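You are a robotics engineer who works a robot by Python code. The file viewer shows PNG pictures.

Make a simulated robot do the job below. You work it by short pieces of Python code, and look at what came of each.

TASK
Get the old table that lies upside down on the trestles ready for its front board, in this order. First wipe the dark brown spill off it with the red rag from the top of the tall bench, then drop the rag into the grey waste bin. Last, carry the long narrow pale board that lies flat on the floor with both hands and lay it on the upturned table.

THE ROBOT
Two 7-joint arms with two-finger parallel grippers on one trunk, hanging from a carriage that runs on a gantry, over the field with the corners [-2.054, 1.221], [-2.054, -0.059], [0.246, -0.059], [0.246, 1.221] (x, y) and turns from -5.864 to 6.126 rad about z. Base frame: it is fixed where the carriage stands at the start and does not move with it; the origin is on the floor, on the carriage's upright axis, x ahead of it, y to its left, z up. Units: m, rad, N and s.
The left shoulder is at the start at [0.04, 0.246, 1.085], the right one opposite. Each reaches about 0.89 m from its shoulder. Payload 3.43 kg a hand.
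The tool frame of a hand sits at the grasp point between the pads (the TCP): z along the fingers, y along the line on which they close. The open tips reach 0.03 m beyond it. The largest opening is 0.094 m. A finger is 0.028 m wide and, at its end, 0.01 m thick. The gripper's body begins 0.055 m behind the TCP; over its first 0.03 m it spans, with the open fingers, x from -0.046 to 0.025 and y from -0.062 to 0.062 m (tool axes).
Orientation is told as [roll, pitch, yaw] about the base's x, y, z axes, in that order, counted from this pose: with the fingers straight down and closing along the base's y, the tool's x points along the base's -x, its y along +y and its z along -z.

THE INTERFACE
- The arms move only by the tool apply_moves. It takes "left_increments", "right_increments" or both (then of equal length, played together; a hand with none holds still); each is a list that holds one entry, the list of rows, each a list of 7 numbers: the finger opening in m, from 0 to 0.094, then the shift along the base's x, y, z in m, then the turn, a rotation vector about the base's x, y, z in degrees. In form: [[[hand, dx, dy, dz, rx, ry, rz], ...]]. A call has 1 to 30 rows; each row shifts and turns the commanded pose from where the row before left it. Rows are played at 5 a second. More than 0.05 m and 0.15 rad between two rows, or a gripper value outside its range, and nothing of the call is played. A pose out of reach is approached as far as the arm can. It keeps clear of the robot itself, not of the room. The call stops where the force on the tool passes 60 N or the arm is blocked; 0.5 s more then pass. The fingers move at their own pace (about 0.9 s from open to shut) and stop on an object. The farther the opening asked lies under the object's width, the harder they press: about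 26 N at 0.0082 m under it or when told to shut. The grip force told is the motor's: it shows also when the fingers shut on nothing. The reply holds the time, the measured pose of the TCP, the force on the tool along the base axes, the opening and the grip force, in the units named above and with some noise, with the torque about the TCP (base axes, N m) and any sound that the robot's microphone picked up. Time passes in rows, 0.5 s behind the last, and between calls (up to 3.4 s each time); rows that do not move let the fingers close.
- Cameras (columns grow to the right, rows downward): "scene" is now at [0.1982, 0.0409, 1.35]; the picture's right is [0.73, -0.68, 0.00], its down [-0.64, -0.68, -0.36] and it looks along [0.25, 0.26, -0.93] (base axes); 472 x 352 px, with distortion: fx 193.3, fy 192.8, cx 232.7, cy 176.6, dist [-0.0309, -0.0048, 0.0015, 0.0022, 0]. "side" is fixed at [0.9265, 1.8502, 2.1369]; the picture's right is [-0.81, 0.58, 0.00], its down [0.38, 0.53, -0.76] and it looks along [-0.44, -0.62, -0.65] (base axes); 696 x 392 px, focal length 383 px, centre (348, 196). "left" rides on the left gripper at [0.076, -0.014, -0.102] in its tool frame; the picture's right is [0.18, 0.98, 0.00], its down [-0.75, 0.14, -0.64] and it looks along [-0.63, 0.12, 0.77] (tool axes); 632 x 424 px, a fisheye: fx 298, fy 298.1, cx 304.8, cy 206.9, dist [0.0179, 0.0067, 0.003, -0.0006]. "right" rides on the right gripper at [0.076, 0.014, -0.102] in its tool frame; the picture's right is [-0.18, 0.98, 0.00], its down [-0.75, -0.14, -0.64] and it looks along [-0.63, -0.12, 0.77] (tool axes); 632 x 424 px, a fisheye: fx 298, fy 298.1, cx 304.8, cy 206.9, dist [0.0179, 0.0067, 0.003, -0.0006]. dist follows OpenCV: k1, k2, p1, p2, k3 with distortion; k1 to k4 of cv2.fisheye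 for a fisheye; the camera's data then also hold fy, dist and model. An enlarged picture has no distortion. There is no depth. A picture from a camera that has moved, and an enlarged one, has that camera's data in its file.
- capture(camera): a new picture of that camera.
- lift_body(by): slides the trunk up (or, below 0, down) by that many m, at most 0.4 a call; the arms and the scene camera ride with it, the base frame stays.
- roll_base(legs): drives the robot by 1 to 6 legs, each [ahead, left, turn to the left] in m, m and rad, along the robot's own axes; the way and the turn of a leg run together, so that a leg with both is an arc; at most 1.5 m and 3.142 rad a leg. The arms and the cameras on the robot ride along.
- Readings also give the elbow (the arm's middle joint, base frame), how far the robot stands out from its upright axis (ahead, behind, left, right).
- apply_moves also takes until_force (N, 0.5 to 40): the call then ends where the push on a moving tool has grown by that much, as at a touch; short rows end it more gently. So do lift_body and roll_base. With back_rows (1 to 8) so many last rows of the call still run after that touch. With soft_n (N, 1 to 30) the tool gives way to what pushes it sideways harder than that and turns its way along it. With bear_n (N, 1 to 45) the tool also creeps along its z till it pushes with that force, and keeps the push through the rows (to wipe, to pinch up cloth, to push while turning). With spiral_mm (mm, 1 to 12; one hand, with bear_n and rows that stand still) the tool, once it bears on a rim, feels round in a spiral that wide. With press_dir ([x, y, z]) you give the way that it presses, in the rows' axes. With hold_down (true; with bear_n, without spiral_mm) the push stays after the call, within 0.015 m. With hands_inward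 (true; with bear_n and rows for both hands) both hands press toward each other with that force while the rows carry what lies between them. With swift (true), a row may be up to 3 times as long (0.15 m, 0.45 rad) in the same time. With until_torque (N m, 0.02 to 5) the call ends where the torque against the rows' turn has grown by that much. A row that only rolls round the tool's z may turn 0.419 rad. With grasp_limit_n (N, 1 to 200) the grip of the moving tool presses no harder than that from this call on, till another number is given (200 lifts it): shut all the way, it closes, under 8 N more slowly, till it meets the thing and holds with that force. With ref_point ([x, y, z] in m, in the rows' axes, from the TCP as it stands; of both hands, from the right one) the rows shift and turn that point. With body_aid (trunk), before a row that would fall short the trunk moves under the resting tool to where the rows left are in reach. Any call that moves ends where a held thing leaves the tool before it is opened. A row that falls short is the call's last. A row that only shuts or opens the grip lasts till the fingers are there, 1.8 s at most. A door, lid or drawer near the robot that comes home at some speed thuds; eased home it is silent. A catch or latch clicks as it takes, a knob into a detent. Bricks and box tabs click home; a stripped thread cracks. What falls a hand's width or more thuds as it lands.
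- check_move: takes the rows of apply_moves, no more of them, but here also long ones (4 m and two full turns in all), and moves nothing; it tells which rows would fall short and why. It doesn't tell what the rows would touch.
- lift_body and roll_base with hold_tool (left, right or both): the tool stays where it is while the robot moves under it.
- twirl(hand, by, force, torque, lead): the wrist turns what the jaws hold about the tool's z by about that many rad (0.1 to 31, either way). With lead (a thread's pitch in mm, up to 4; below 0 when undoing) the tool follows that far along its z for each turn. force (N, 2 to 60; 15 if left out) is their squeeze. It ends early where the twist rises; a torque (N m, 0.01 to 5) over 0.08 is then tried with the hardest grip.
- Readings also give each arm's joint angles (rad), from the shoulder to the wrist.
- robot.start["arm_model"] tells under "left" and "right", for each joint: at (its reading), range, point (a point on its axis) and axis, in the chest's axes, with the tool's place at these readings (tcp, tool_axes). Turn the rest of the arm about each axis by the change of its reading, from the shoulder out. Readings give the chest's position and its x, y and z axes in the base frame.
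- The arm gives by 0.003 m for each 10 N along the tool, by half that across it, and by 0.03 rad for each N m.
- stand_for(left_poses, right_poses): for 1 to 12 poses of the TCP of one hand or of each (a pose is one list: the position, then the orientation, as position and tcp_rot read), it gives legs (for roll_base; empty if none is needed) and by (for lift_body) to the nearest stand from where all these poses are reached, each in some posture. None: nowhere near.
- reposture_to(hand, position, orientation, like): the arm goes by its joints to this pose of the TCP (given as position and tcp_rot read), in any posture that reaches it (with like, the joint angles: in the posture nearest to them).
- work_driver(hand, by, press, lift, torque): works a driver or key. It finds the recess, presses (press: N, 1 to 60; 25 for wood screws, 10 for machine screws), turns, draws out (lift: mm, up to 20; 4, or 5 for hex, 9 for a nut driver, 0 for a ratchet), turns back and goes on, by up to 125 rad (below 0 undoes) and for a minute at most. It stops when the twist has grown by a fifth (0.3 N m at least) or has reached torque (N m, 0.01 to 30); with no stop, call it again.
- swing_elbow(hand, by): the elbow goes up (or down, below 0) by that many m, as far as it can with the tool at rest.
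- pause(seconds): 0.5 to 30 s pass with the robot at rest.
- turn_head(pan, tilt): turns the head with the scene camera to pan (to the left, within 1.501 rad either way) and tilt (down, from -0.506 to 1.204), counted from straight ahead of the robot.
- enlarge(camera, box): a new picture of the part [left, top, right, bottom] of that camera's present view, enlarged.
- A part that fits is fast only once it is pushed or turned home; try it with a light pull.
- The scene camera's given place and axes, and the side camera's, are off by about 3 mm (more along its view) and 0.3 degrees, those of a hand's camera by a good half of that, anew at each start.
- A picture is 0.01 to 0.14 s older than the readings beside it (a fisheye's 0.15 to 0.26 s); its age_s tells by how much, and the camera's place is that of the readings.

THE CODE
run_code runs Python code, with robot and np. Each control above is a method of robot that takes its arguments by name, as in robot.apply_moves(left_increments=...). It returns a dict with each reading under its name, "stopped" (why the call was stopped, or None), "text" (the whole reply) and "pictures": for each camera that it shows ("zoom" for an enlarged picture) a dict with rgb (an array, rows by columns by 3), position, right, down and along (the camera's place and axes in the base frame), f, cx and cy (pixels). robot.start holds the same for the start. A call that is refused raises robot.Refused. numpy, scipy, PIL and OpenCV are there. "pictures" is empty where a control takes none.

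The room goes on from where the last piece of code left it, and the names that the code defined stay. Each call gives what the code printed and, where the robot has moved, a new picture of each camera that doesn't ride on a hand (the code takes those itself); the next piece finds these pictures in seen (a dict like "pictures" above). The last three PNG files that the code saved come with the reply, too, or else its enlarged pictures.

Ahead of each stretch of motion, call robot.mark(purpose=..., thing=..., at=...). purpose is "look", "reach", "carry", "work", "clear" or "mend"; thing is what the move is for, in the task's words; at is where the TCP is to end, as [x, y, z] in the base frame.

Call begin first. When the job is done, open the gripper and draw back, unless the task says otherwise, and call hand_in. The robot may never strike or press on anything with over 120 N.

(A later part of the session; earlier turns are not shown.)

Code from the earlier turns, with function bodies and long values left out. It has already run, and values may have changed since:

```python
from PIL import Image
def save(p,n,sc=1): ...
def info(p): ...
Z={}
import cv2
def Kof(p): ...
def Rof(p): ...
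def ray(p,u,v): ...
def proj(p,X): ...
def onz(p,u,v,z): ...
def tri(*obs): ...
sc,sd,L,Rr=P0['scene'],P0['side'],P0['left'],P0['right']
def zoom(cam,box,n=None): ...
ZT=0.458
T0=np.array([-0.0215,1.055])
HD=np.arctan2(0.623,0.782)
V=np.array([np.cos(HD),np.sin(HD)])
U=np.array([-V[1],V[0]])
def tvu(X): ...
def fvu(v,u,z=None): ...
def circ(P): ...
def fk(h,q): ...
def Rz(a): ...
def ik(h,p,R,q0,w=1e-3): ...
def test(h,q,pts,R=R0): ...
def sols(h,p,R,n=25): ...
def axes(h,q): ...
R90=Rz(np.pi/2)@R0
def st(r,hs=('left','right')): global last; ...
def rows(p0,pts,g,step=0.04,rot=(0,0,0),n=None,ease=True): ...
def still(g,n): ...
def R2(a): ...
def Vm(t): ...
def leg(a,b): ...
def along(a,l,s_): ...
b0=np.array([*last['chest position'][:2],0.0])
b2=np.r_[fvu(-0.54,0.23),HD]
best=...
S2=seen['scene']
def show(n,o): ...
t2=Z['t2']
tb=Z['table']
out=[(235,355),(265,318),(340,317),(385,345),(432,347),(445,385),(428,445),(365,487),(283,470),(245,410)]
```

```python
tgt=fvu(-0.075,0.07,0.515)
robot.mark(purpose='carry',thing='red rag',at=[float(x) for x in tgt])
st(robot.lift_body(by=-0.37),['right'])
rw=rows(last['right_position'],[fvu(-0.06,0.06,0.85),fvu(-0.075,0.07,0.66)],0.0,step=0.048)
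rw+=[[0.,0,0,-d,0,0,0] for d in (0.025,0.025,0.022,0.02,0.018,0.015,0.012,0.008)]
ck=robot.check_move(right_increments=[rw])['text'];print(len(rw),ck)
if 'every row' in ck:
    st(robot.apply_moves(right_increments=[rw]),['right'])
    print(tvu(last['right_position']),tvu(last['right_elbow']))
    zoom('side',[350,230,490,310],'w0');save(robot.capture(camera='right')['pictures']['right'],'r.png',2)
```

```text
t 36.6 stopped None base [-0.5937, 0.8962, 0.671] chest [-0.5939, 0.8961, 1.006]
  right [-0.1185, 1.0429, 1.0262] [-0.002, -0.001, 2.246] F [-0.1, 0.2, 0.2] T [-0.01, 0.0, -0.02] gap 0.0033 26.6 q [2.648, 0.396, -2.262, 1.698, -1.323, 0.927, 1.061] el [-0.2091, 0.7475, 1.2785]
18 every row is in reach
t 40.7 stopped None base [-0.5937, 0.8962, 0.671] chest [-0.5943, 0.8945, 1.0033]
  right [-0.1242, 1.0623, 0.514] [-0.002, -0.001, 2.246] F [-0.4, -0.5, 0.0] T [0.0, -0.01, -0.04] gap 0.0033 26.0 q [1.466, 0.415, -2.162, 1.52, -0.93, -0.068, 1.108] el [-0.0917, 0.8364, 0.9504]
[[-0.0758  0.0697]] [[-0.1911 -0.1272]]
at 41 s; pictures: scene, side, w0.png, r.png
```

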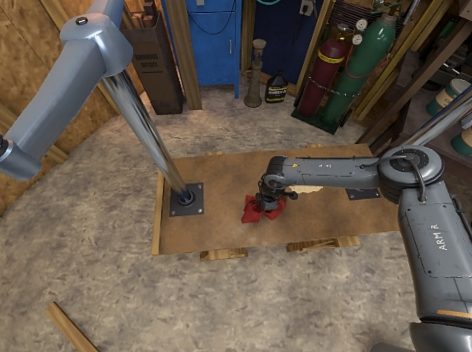

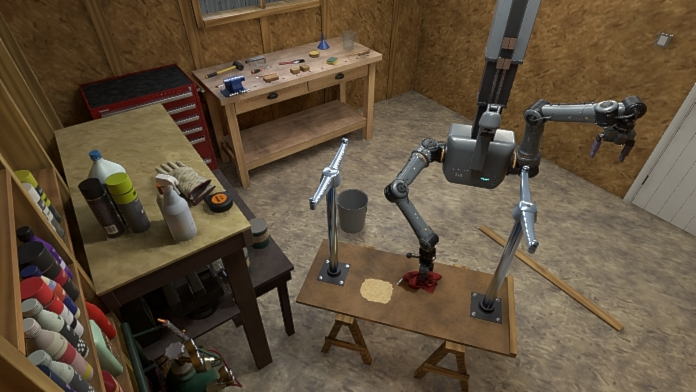

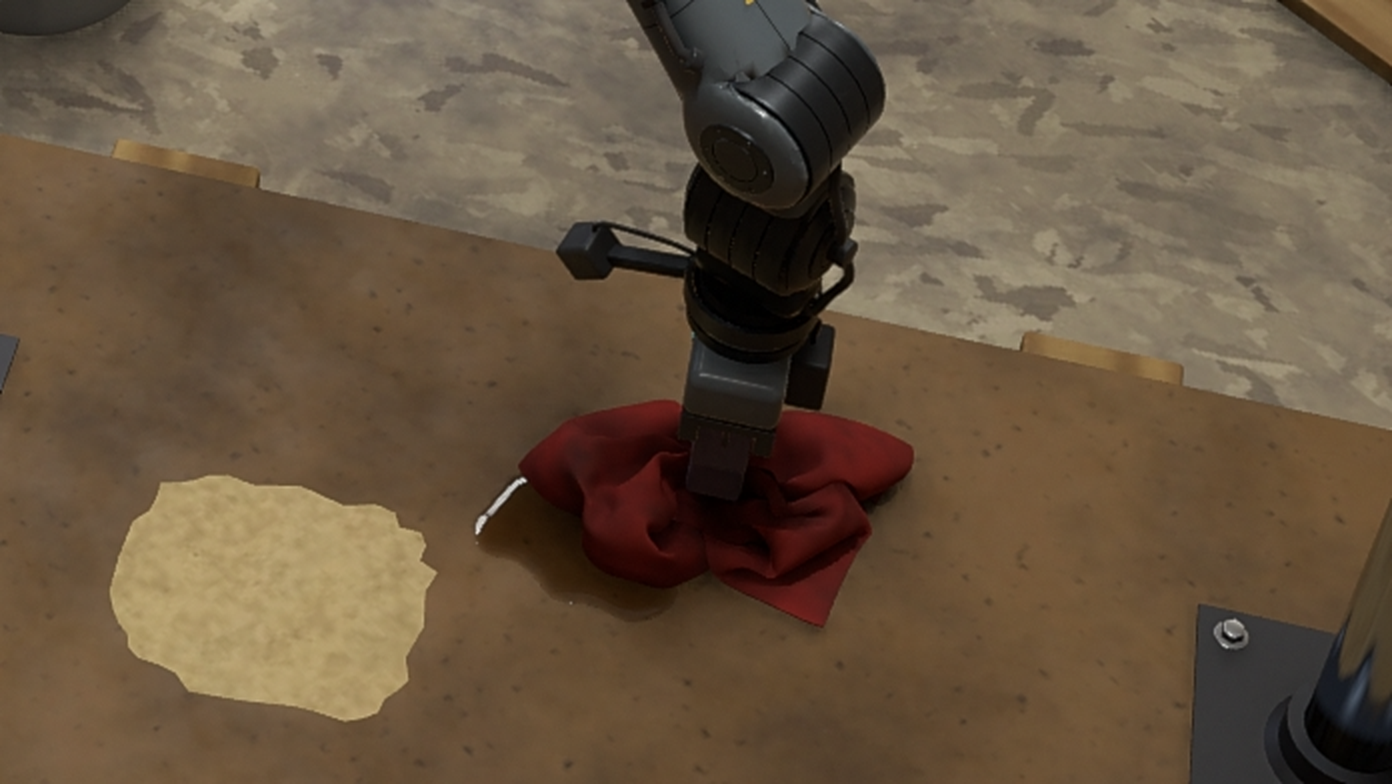

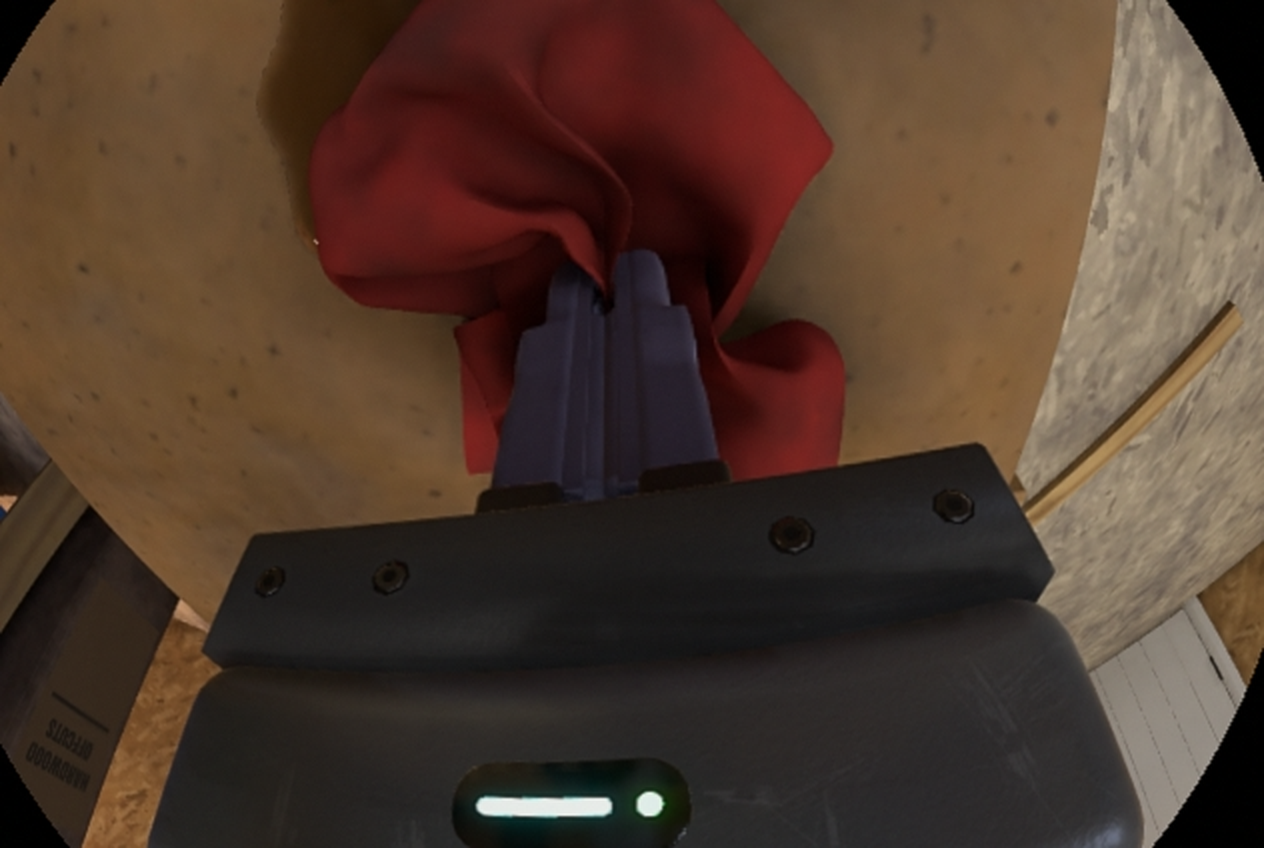

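```python
p0=np.array(last['right_position']);z=p0[2]
way=[(-0.075,-0.04),(-0.061,-0.06),(-0.047,-0.04),(-0.047,0.045),(-0.034,0.065),(-0.021,0.045),(-0.021,-0.04),(-0.01,-0.06),(0.002,-0.04),(0.002,0.06),(-0.03,0.18)]
rw=[[0.,0,0,-0.008,0,0,0]]+rows(p0,[fvu(v,u,z) for v,u in way],0.0,n=29,ease=False)
ck=robot.check_move(right_increments=[rw])['text'];print(len(rw),ck)
if 'every row' in ck:
    robot.mark(purpose='work',thing='dark brown spill',at=[float(x) for x in fvu(-0.03,0.18,0.495)])
    r=st(robot.apply_moves(right_increments=[rw],bear_n=5),['right']);print(r['text'][:200])
    print(tvu(last['right_position']),tvu(last['right_elbow']))
    zoom('side',[350,240,490,320],'w1');zoom('side',[352,262,440,312],'spill1');save(robot.capture(camera='right')['pictures']['right'],'r.png',2)
```

```text
30 every row is in reach
t 47.3 stopped None base [-0.5937, 0.8962, 0.671] chest [-0.593, 0.8955, 1.0031]
  right [-0.1544, 1.177, 0.4952] [-0.007, 0.002, 2.245] F [1.4, -1.5, 5.0] T [-0.02, -0.03, -0.05] gap 0.0033 26.6 q [1.307, 0.091, -1.986, 1.056, -1.059, -0.028, 1.012] el [-0.1542, 0.9258, 0.9045]
clock: 47.3
left_position: [-0.6421, 1.4312, 1.2917]
left_tcp_rot: [0.0, 0.0, 0.673]
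left_ft_force: [0.0, 0.0, 0.7]
left_ft_torque: [0.0, 0.01, 0.02]
left_finger_gap: 0.094
left_grip_force: 0.0
left_j
[[-0.0279  0.1782]] [[-0.1843 -0.0184]]
at 47 s; pictures: scene, side, w1.png, spill1.png, r.png
```

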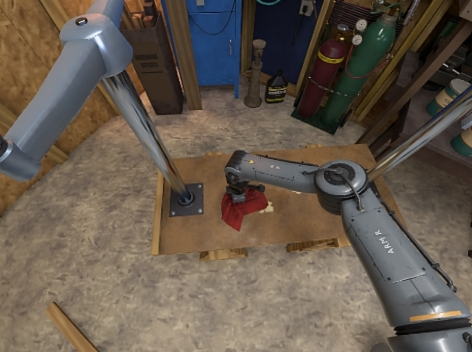

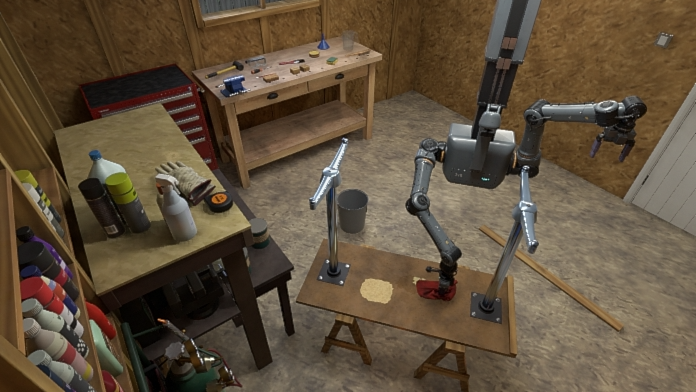

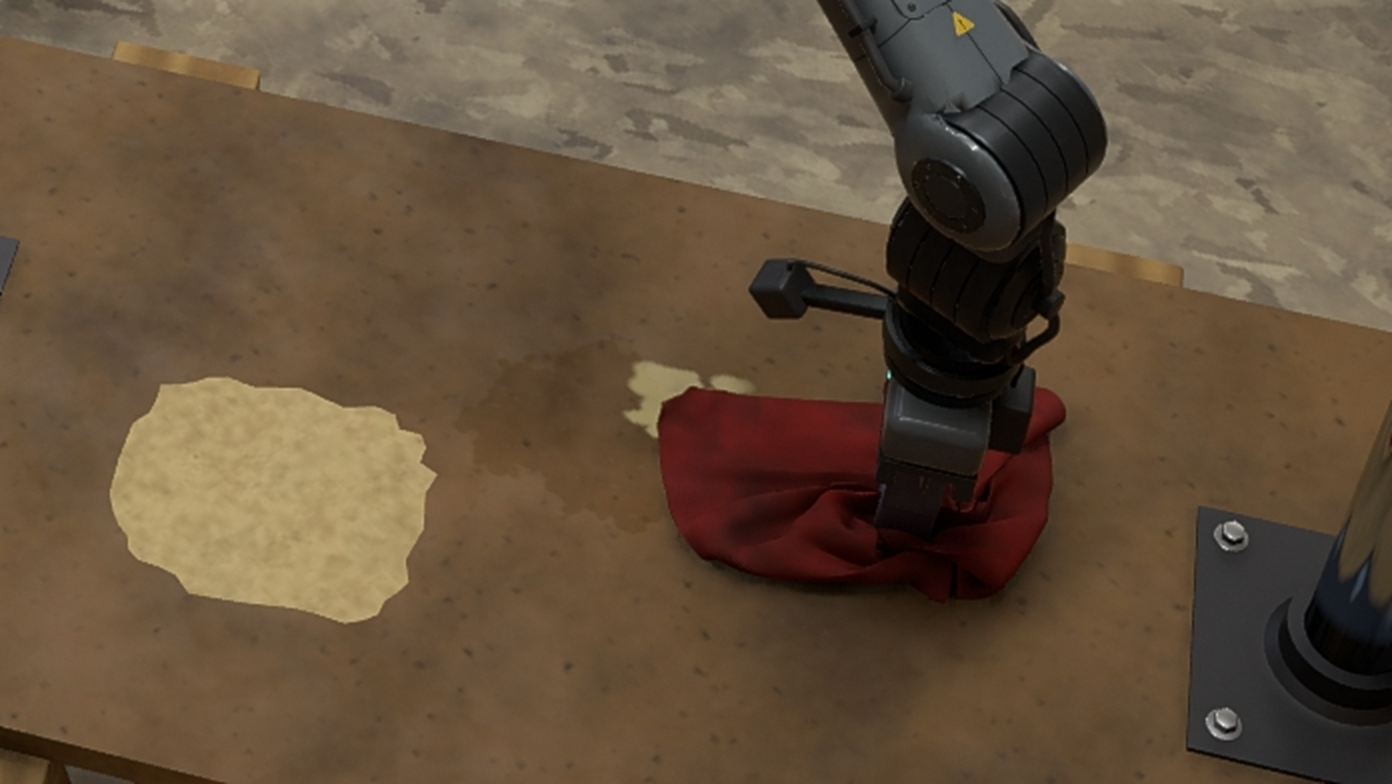

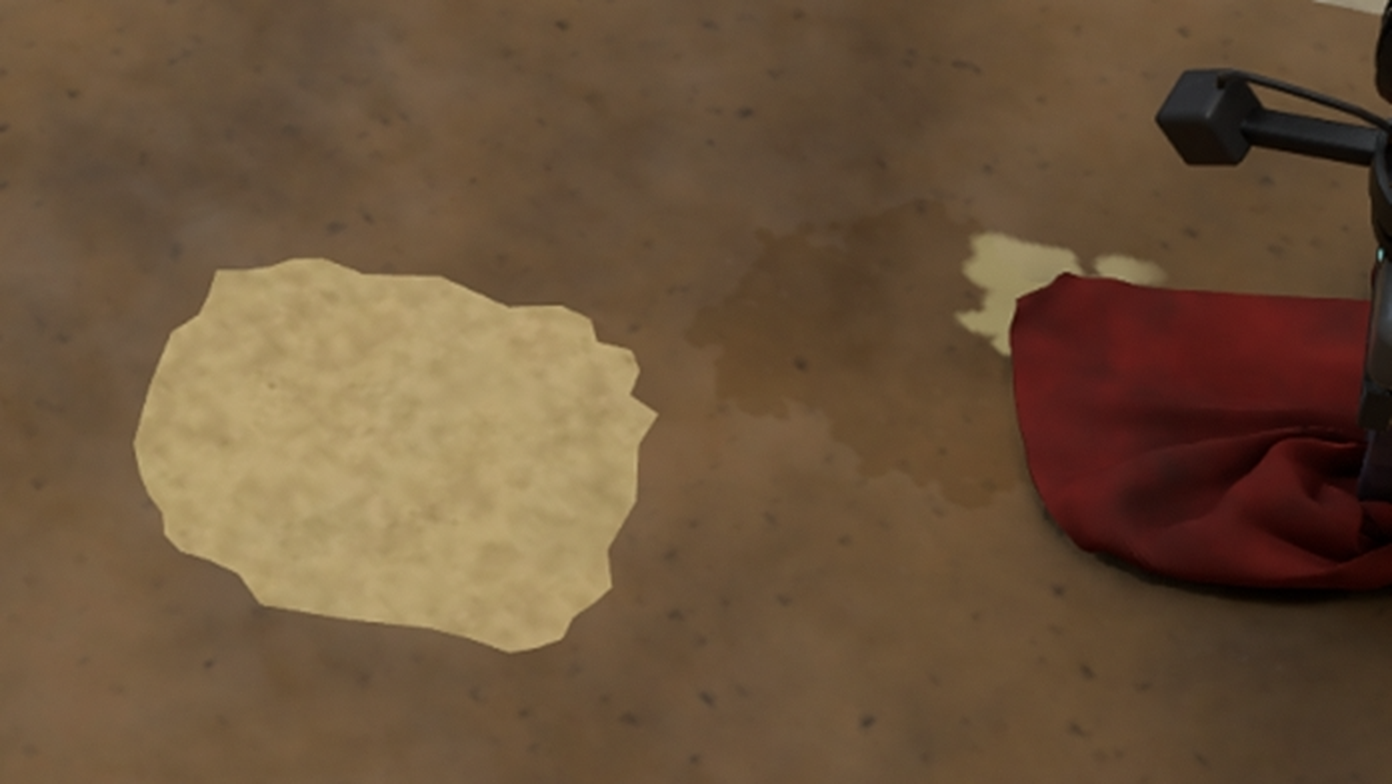

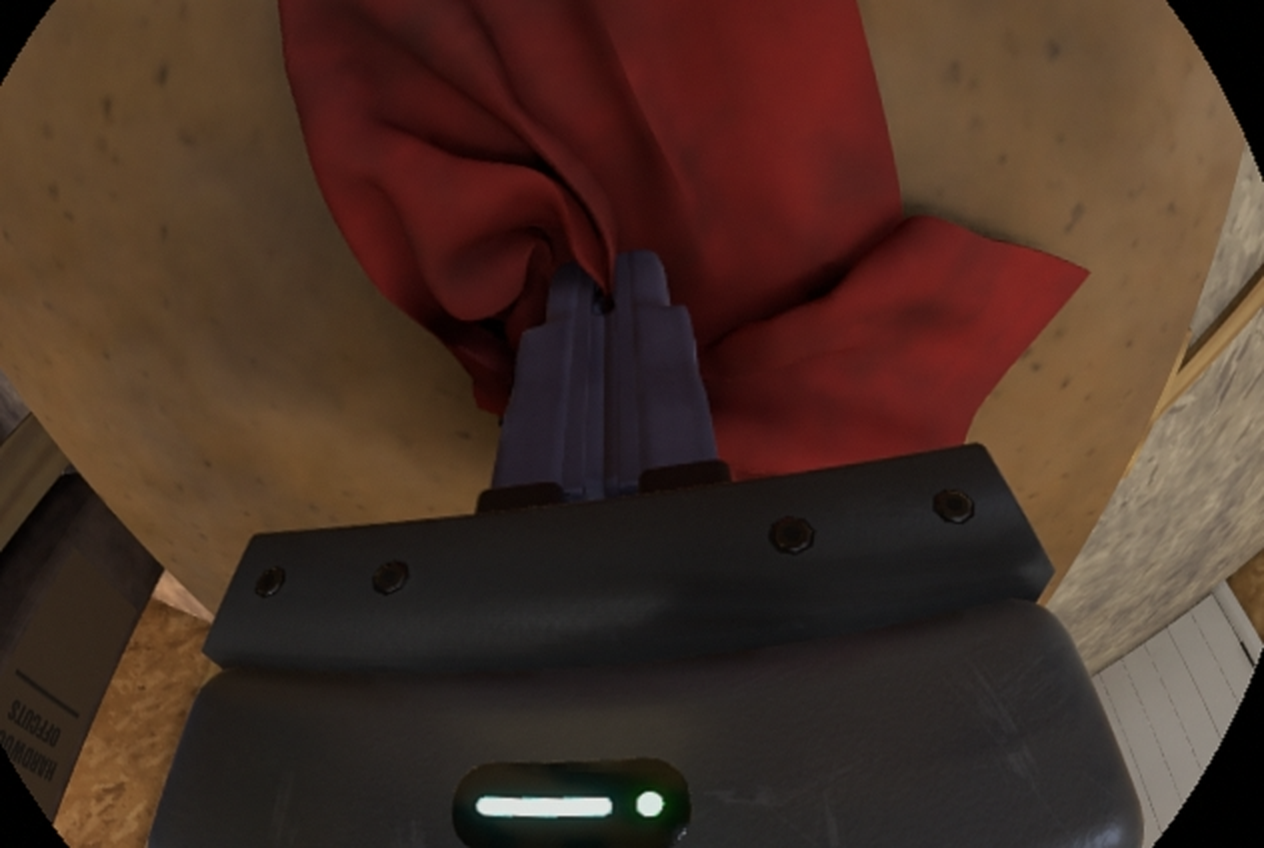

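```python
def avg(cam,box,n=4):
    ps=[zoom(cam,box) for _ in range(n)];p=dict(ps[0]);p['rgb']=np.mean([q['rgb'] for q in ps],0);return p
A1=avg('side',[352,262,440,312])
def chroma(p,n):
    a=cv2.GaussianBlur(p['rgb'].astype(np.float32),(0,0),1.5);c=a[...,2]/a[...,0]
    Image.fromarray(np.clip((c-0.3)/0.35*255,0,255).astype(np.uint8)).resize((1392,784)).save(n);return a
a0=chroma(Z['spill0'],'c0.png');a1=chroma(Z['spill1'],'c1.png');a2=chroma(A1,'c2.png')
def contrast(a):
    i=a[188:200,368:392].mean((0,1));o=a[214:226,368:392].mean((0,1));return i,o,i/o
print(contrast(a1),contrast(a2))
zoom('scene',[215,170,315,245],'sp3')
```

```text
(array([103.091 ,  76.0717,  46.2803], dtype=float32), array([117.8776,  91.5482,  63.7905], dtype=float32), array([0.8746, 0.8309, 0.7255], dtype=float32)) (array([103.1377,  75.9463,  46.3075], dtype=float32), array([117.9922,  91.6055,  63.86  ], dtype=float32), array([0.8741, 0.8291, 0.7251], dtype=float32))
at 47 s; pictures: c1.png, c2.png, sp3.png
```

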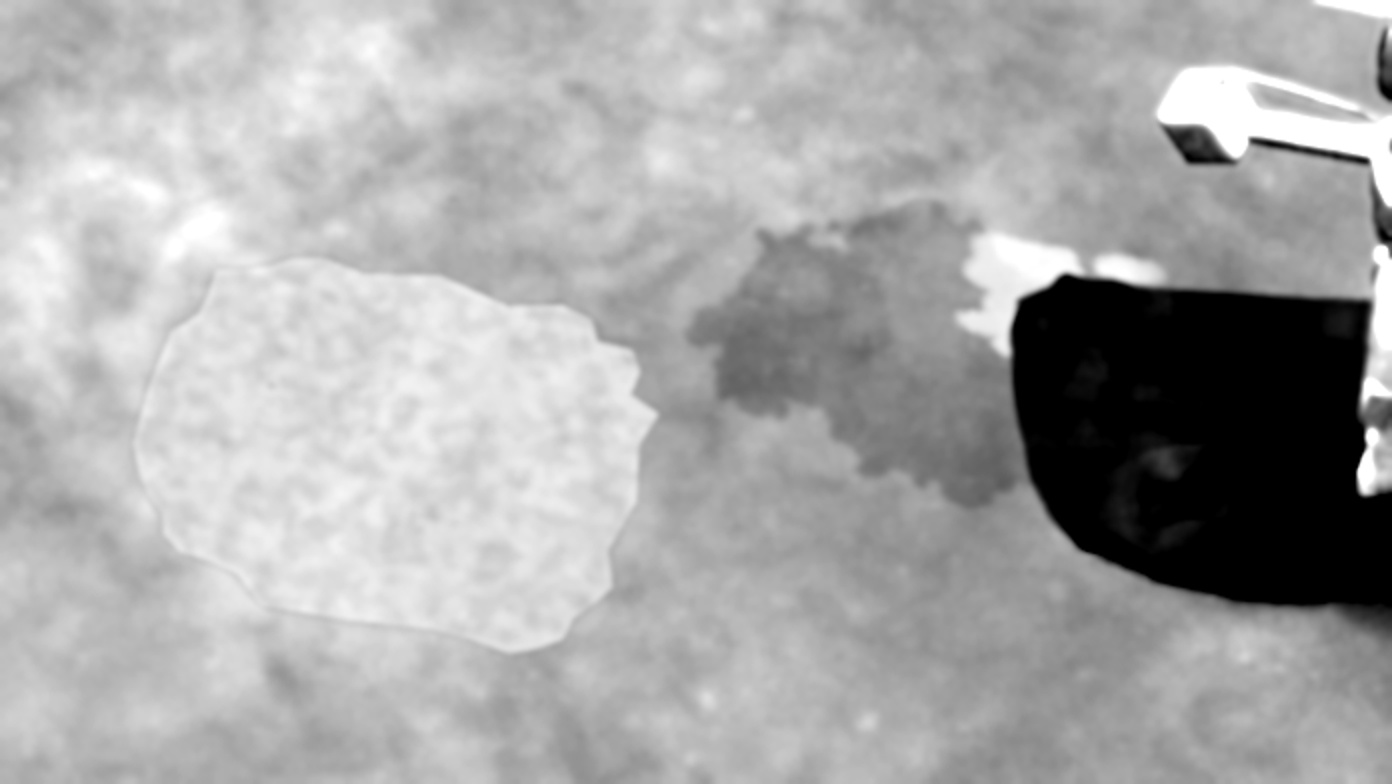

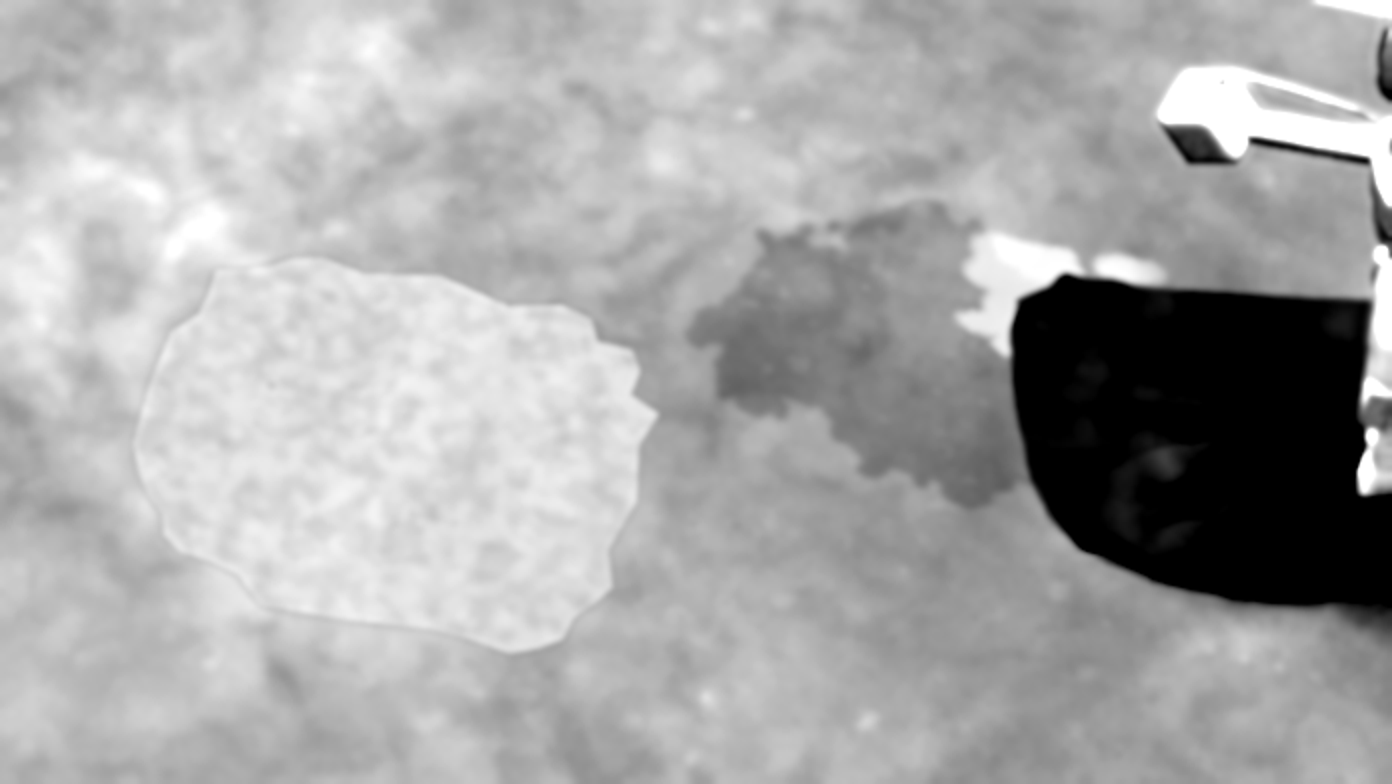

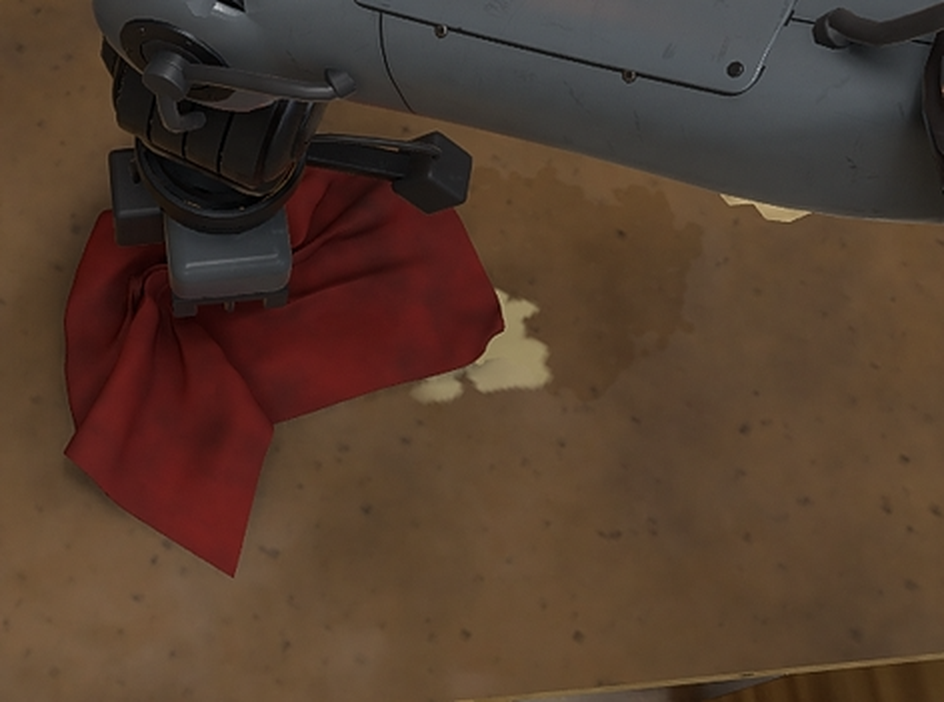

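```python
p0=np.array(last['right_position']);z=p0[2]
way=[(-0.088,0.06),(-0.088,-0.035),(-0.075,-0.06),(-0.061,-0.04),(-0.061,0.045),(-0.048,0.065),(-0.034,0.045),(-0.034,-0.05),(-0.021,-0.07),(-0.006,-0.05),(-0.003,0.06),(-0.03,0.20)]
rw=rows(p0,[fvu(v,u,z) for v,u in way],0.0,n=30,ease=False)
ck=robot.check_move(right_increments=[rw])['text'];print(len(rw),ck)
if 'every row' in ck:
    robot.mark(purpose='work',thing='dark brown spill',at=[float(x) for x in fvu(-0.03,0.20,0.495)])
    r=st(robot.apply_moves(right_increments=[rw],bear_n=9),['right'])
    print(tvu(last['right_position']),tvu(last['right_elbow']))
    zoom('side',[352,262,440,312],'spill2');a3=chroma(avg('side',[352,262,440,312]),'c2.png');print(contrast(a3));save(robot.capture(camera='right')['pictures']['right'],'r.png',2)
```

```text
30 every row is in reach
t 53.8 stopped None base [-0.5937, 0.8962, 0.671] chest [-0.5926, 0.8956, 1.0031]
  right [-0.1668, 1.1938, 0.4964] [-0.01, 0.0, 2.243] F [3.7, -1.6, 8.7] T [0.0, -0.08, -0.05] gap 0.0033 25.9 q [1.227, 0.056, -1.831, 0.97, -1.147, -0.138, 0.929] el [-0.1691, 0.9367, 0.8846]
[[-0.0272  0.1991]] [[-0.1892 -0.0006]]
(array([106.9408,  79.6205,  50.0558], dtype=float32), array([118.4392,  91.9724,  64.0579], dtype=float32), array([0.9029, 0.8657, 0.7814], dtype=float32))
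at 54 s; pictures: scene, side, spill2.png, c2.png, r.png
```

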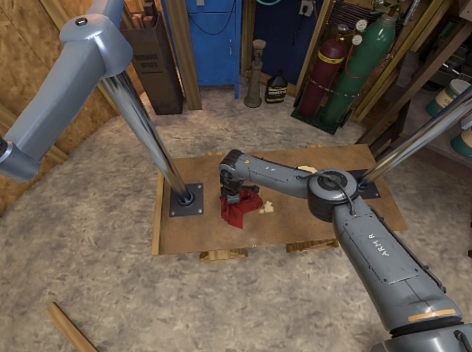

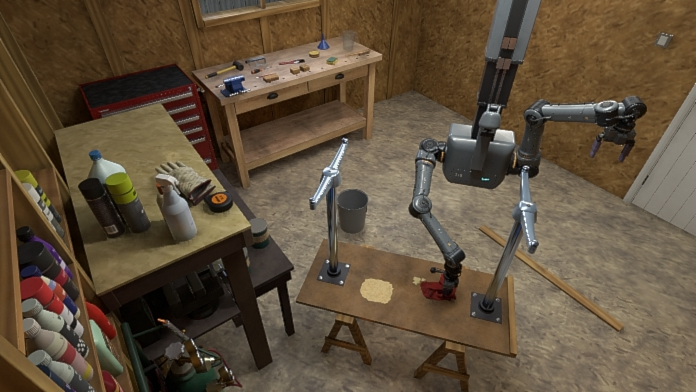

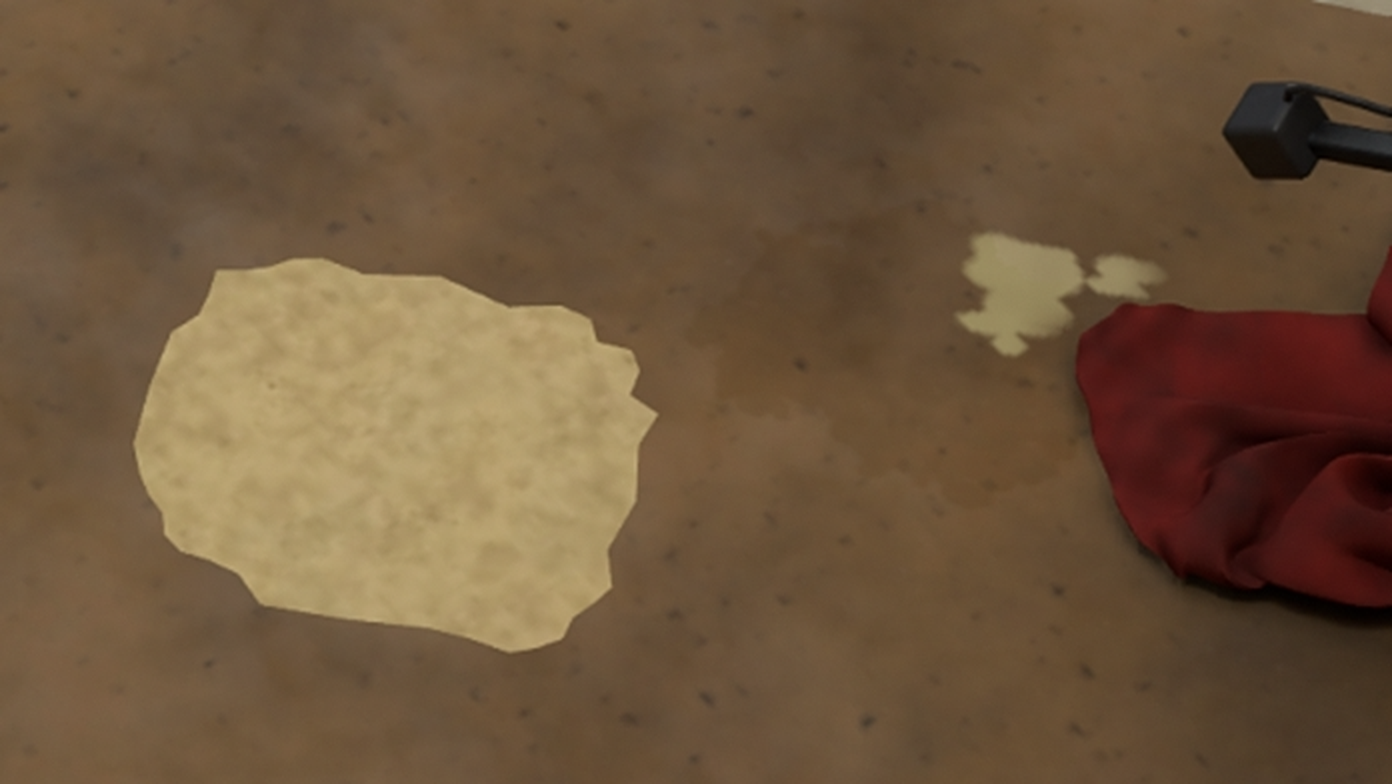

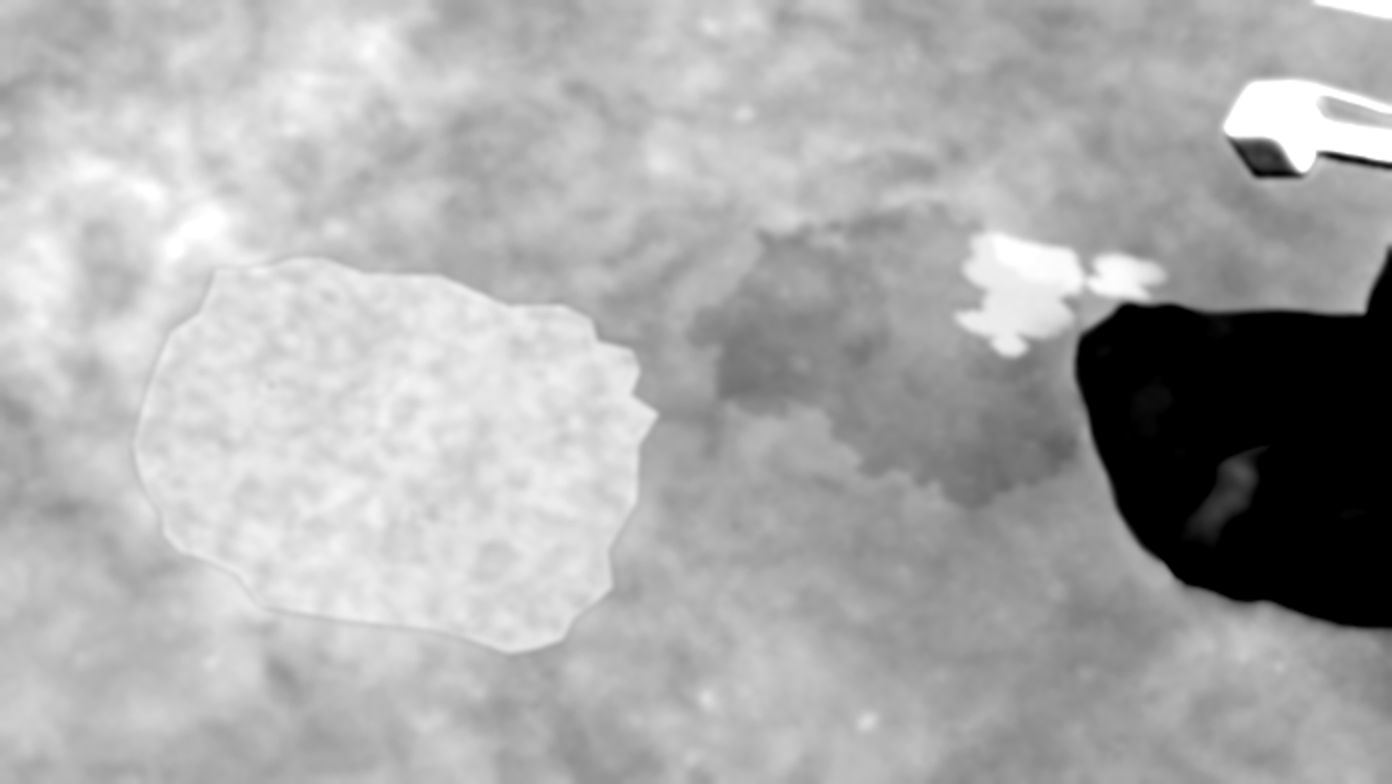

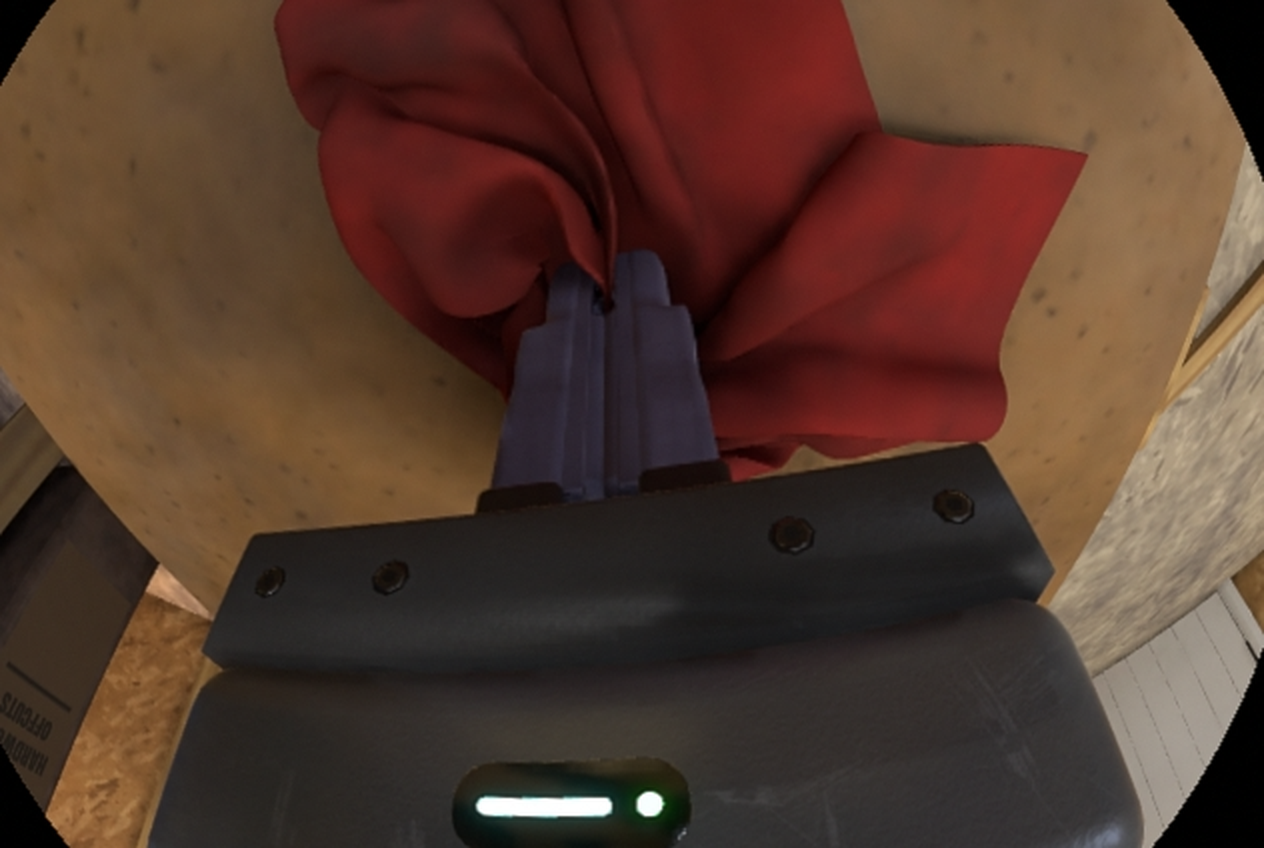

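```python
pz=Z['spill0']
vs=np.arange(0.06,-0.15,-0.0005);us=np.arange(0.12,-0.12,-0.0005)
UU,VV=np.meshgrid(us,vs)
XY=T0+VV[...,None]*V+UU[...,None]*U
uv=proj(pz,np.c_[XY.reshape(-1,2),np.full(UU.size,ZT)]).reshape(*UU.shape,2).astype(np.float32)
def top(a): return cv2.remap(a.astype(np.float32),uv[...,0],uv[...,1],cv2.INTER_LINEAR)
def lc(a): return top(np.log(a[...,2]/a[...,0]))
def grid(im):
    im=np.ascontiguousarray(im)
    for v in np.arange(-0.1,0.06,0.05): y=int((0.06-v)/0.0005);cv2.line(im,(0,y),(12,y),(255,255,255));cv2.putText(im,'%.2f'%v,(14,y+4),0,0.4,(255,255,255))
    for u in np.arange(-0.1,0.11,0.05): x=int((0.12-u)/0.0005);cv2.line(im,(x,0),(x,12),(255,255,255));cv2.putText(im,'%.2f'%u,(x-14,24),0,0.4,(255,255,255))
    return im
def cm(x,lo,hi): return grid(cv2.applyColorMap(np.clip((x-lo)/(hi-lo)*255,0,255).astype(np.uint8),cv2.COLORMAP_TURBO)[...,::-1])
Image.fromarray(np.hstack([cm(lc(a2),-0.9,-0.5),cm(lc(a3),-0.9,-0.5),cm(lc(a3)-lc(a2),-0.03,0.15)])).save('d.png')
```

```text
at 54 s; pictures: d.png
```

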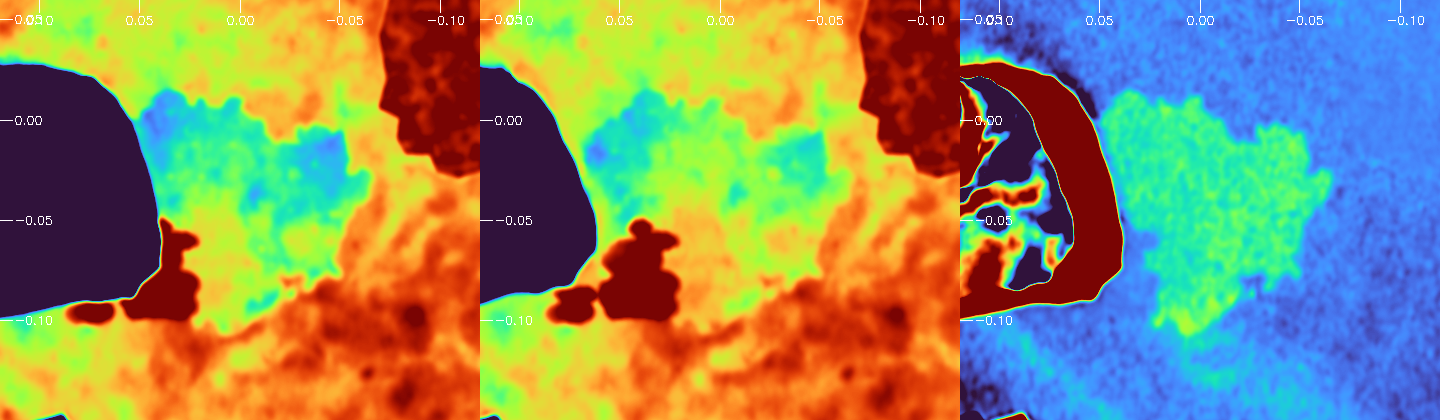

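```python
st(robot.pause(seconds=4),['right'])
a4=chroma(avg('side',[352,262,440,312]),'c2.png');print(contrast(a3));print(contrast(a4))
Image.fromarray(np.hstack([cm(lc(a3),-0.9,-0.5),cm(lc(a4),-0.9,-0.5),cm(lc(a4)-lc(a3),-0.03,0.15)])).save('d.png')
```

```text
t 57.8 stopped None base [-0.5937, 0.8962, 0.671] chest [-0.5926, 0.8956, 1.0031]
  right [-0.167, 1.1939, 0.4964] [-0.01, 0.0, 2.243] F [3.6, -1.9, 9.1] T [-0.02, -0.12, -0.02] gap 0.0033 26.3 q [1.227, 0.056, -1.831, 0.97, -1.147, -0.14, 0.93] el [-0.1663, 0.9341, 0.8808]
(array([106.9408,  79.6205,  50.0558], dtype=float32), array([118.4392,  91.9724,  64.0579], dtype=float32), array([0.9029, 0.8657, 0.7814], dtype=float32))
(array([108.6533,  81.4242,  52.1017], dtype=float32), array([118.6175,  92.0968,  64.0819], dtype=float32), array([0.916 , 0.8841, 0.813 ], dtype=float32))
at 58 s; pictures: scene, side, c2.png, d.png
```

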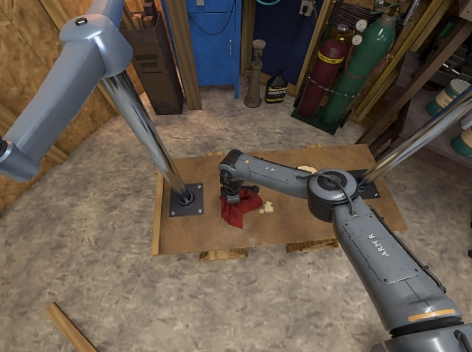

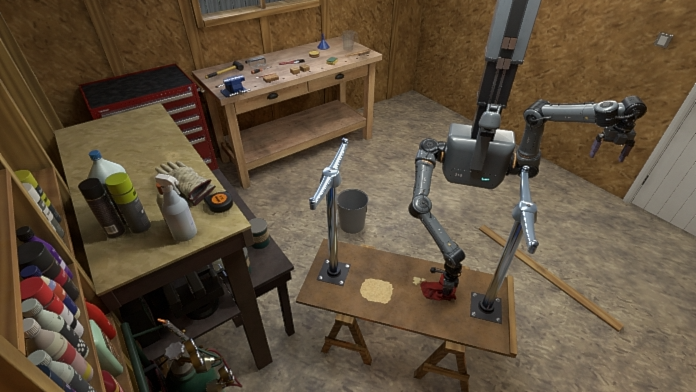

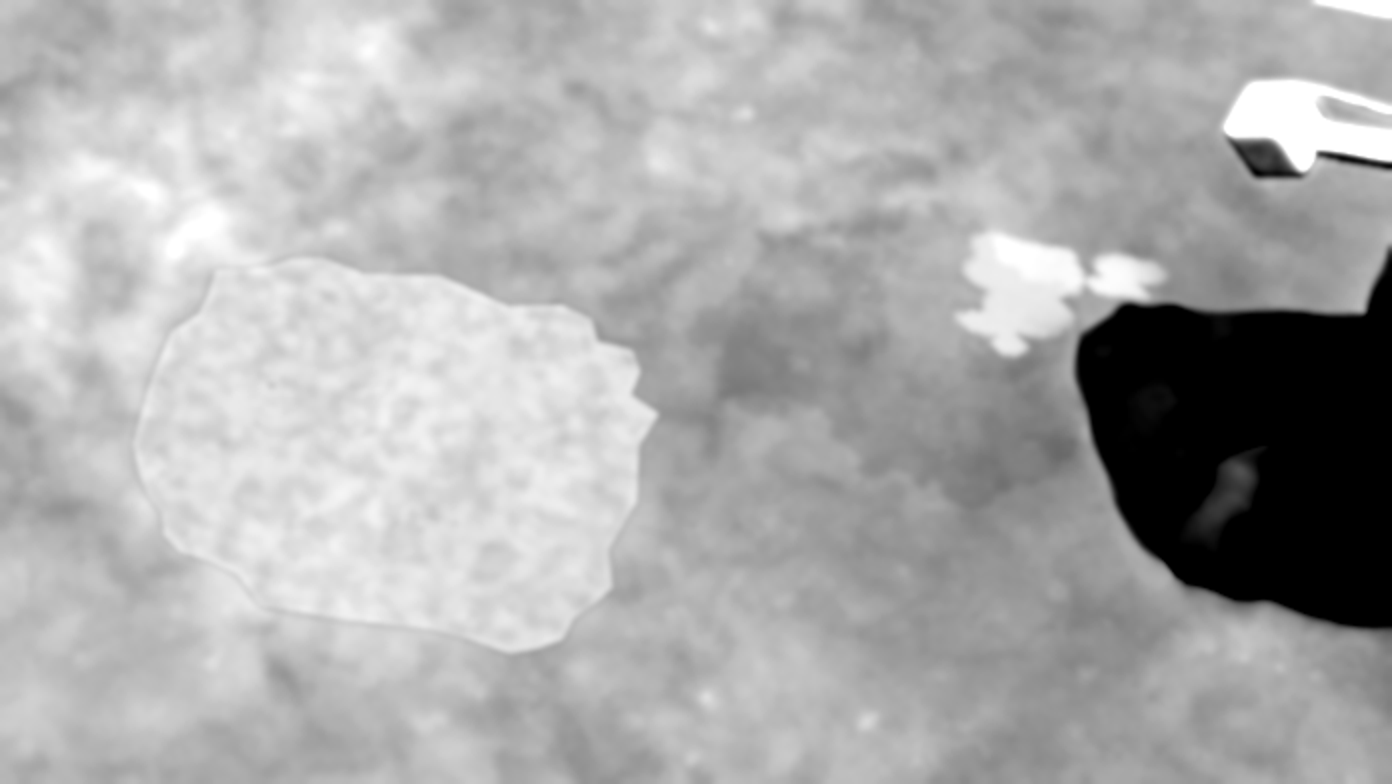

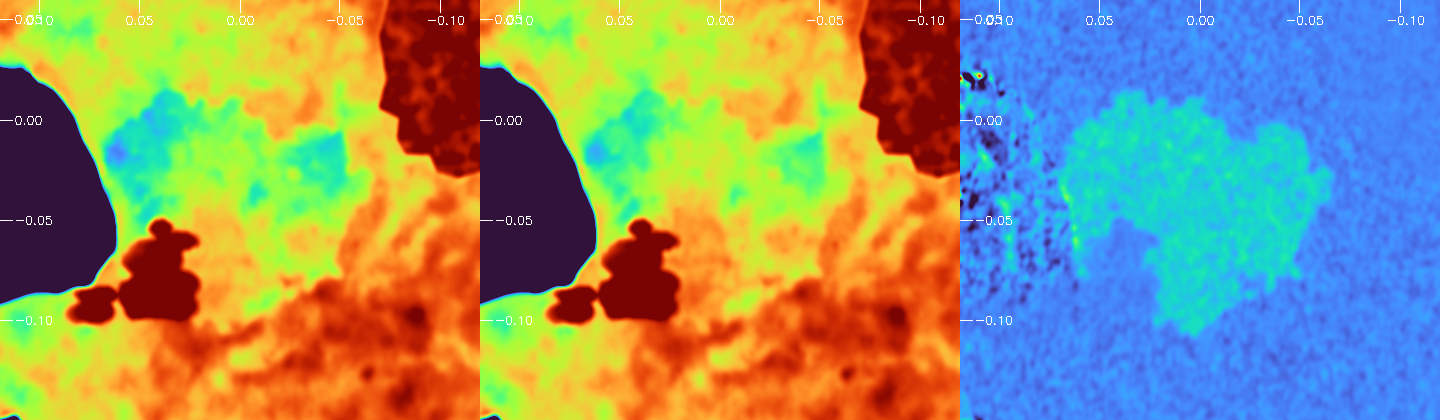

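```python
def segd(a,b,c,d,n=12):
    P=a+(b-a)*np.linspace(0,1,n)[:,None];e=d-c;t=np.clip((P-c)@e/(e@e),0,1);return np.linalg.norm(P-(c+t[:,None]*e),axis=1).min()
OBS={'foot1':(fvu(-0.23,-0.4,1.145),fvu(0.22,-0.4,1.145),0.035),'foot2':(fvu(-0.23,0.4,1.145),fvu(0.22,0.4,1.145),0.035),
     'leg1':(fvu(-0.003,-0.4,0.46),fvu(-0.003,-0.4,1.14),0.04),'leg2':(fvu(-0.003,0.4,0.46),fvu(-0.003,0.4,1.14),0.04)}
def caps(b,ch,ql,qr):
    W=lambda p:np.r_[b[:2],ch]+Rz(b[2])@np.array(p,float)
    C={'trunk':(W([0.03,-0.25,0]),W([0.03,0.25,0]),0.14),'head':(W([0.14,0,0.05]),W([0.18,0,0.3]),0.08)}
    for h,q in (('left',ql),('right',qr)):
        p,R,pts=fk(h,q)
        C[h+'_up']=(W(pts[1]),W(pts[3]),0.075);C[h+'_fore']=(W(pts[3]),W(pts[4]),0.06);C[h+'_hand']=(W(pts[5]),W(p-0.03*R[:,2]),0.065)
    return C
def clear(b,ch,ql,qr):
    return min((round(float(segd(a,b_,c,d)-r-r2),3),k,k2) for k,(a,b_,r) in caps(b,ch,ql,qr).items() for k2,(c,d,r2) in OBS.items())
def base(r=None):
    r=r or last;ax=r['chest axes'][0];return np.r_[r['chest position'][:2],np.arctan2(ax[1],ax[0])]
ql=np.array(last['left_joint angles']);qr0=np.array(last['right_joint angles'])
rel=np.array([0.43,-0.17,0.72-1.003])
qr=test('right',qr0,[rel],R90);_=test('right',qr,[[0.43,-0.17,-0.66]],R90)
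BIN=np.array([-0.352,0.1225]);b0=base()
for h in (0.3,0,-0.3,-0.6):
    b1=np.r_[BIN-R2(h)@rel[:2],h];l=leg(b0,b1)
    print(h,b1,l,min(clear(along(b0,l,s_),1.003,ql,qr) for s_ in np.linspace(0,1,25)))
```

```text
[ 0.43  -0.17  -0.283] [ 1.64  0.67 -1.7   1.98 -1.47  0.01  1.3 ] 0.0 elbow [ 0.32 -0.43  0.01]
[ 0.43 -0.17 -0.66] [ 0.95  0.35 -1.9   1.07 -0.82 -0.27  0.71] 0.0 elbow [ 0.3  -0.34 -0.2 ]
0.3 [-0.813   0.1578  0.3   ] [-0.5427910757421431, -0.5524240212531553, -0.3725234085741365] (0.081, 'right_up', 'foot1')
0 [-0.782   0.2925  0.    ] [-0.3850064279085176, -0.5165075881887911, -0.6725234085741365] (0.077, 'right_up', 'foot1')
-0.3 [-0.7126  0.412  -0.3   ] [-0.2158473784522794, -0.47139851612367256, -0.9725234085741365] (0.072, 'right_up', 'foot1')
-0.6 [-0.6109  0.5056 -0.6   ] [-0.03472808741370733, -0.4166233370512515, -1.2725234085741364] (0.068, 'right_up', 'foot1')
at 58 s; pictures: none, as the robot has not moved
```

```python
b0=base();rel=np.array([0.46,-0.13]);p0=np.array(last['right_position'])
p1=np.r_[b0[:2]+R2(b0[2])@rel,0.71]
rw=rows(p0,[np.r_[p0[:2]*0.7+p1[:2]*0.3,0.61],p1],0.0,step=0.04)
ck=robot.check_move(right_increments=[rw])['text'];print(len(rw),ck)
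assert 'every row' in ck
robot.mark(purpose='carry',thing='red rag',at=[float(BIN[0]),float(BIN[1]),0.35])
st(robot.apply_moves(right_increments=[rw]),['right'])
print(last['text'][:150])
zoom('side',[330,190,530,330],'w2');zoom('side',[372,262,478,322],'spill3');save(robot.capture(camera='right')['pictures']['right'],'r.png',2)
```

```text
8 every row is in reach
t 59.8 stopped None base [-0.5937, 0.8962, 0.671] chest [-0.5938, 0.8954, 1.0037]
  right [-0.1572, 1.0804, 0.7055] [-0.003, -0.003, 2.247] F [-0.1, 0.0, -0.4] T [-0.01, 0.0, -0.02] gap 0.0033 26.0 q [1.817, 0.475, -1.995, 1.855, -1.211, 0.122, 1.353] el [-0.0874, 0.8202, 1.0673]
clock: 59.8
left_position: [-0.6412, 1.4318, 1.2904]
left_tcp_rot: [0.0, 0.0, 0.673]
left_ft_force: [0.7, 0.1, 0.4]
left_ft_torque: [-0.01, -0.04, -0.
at 61 s; pictures: scene, side, w2.png, spill3.png, r.png
```

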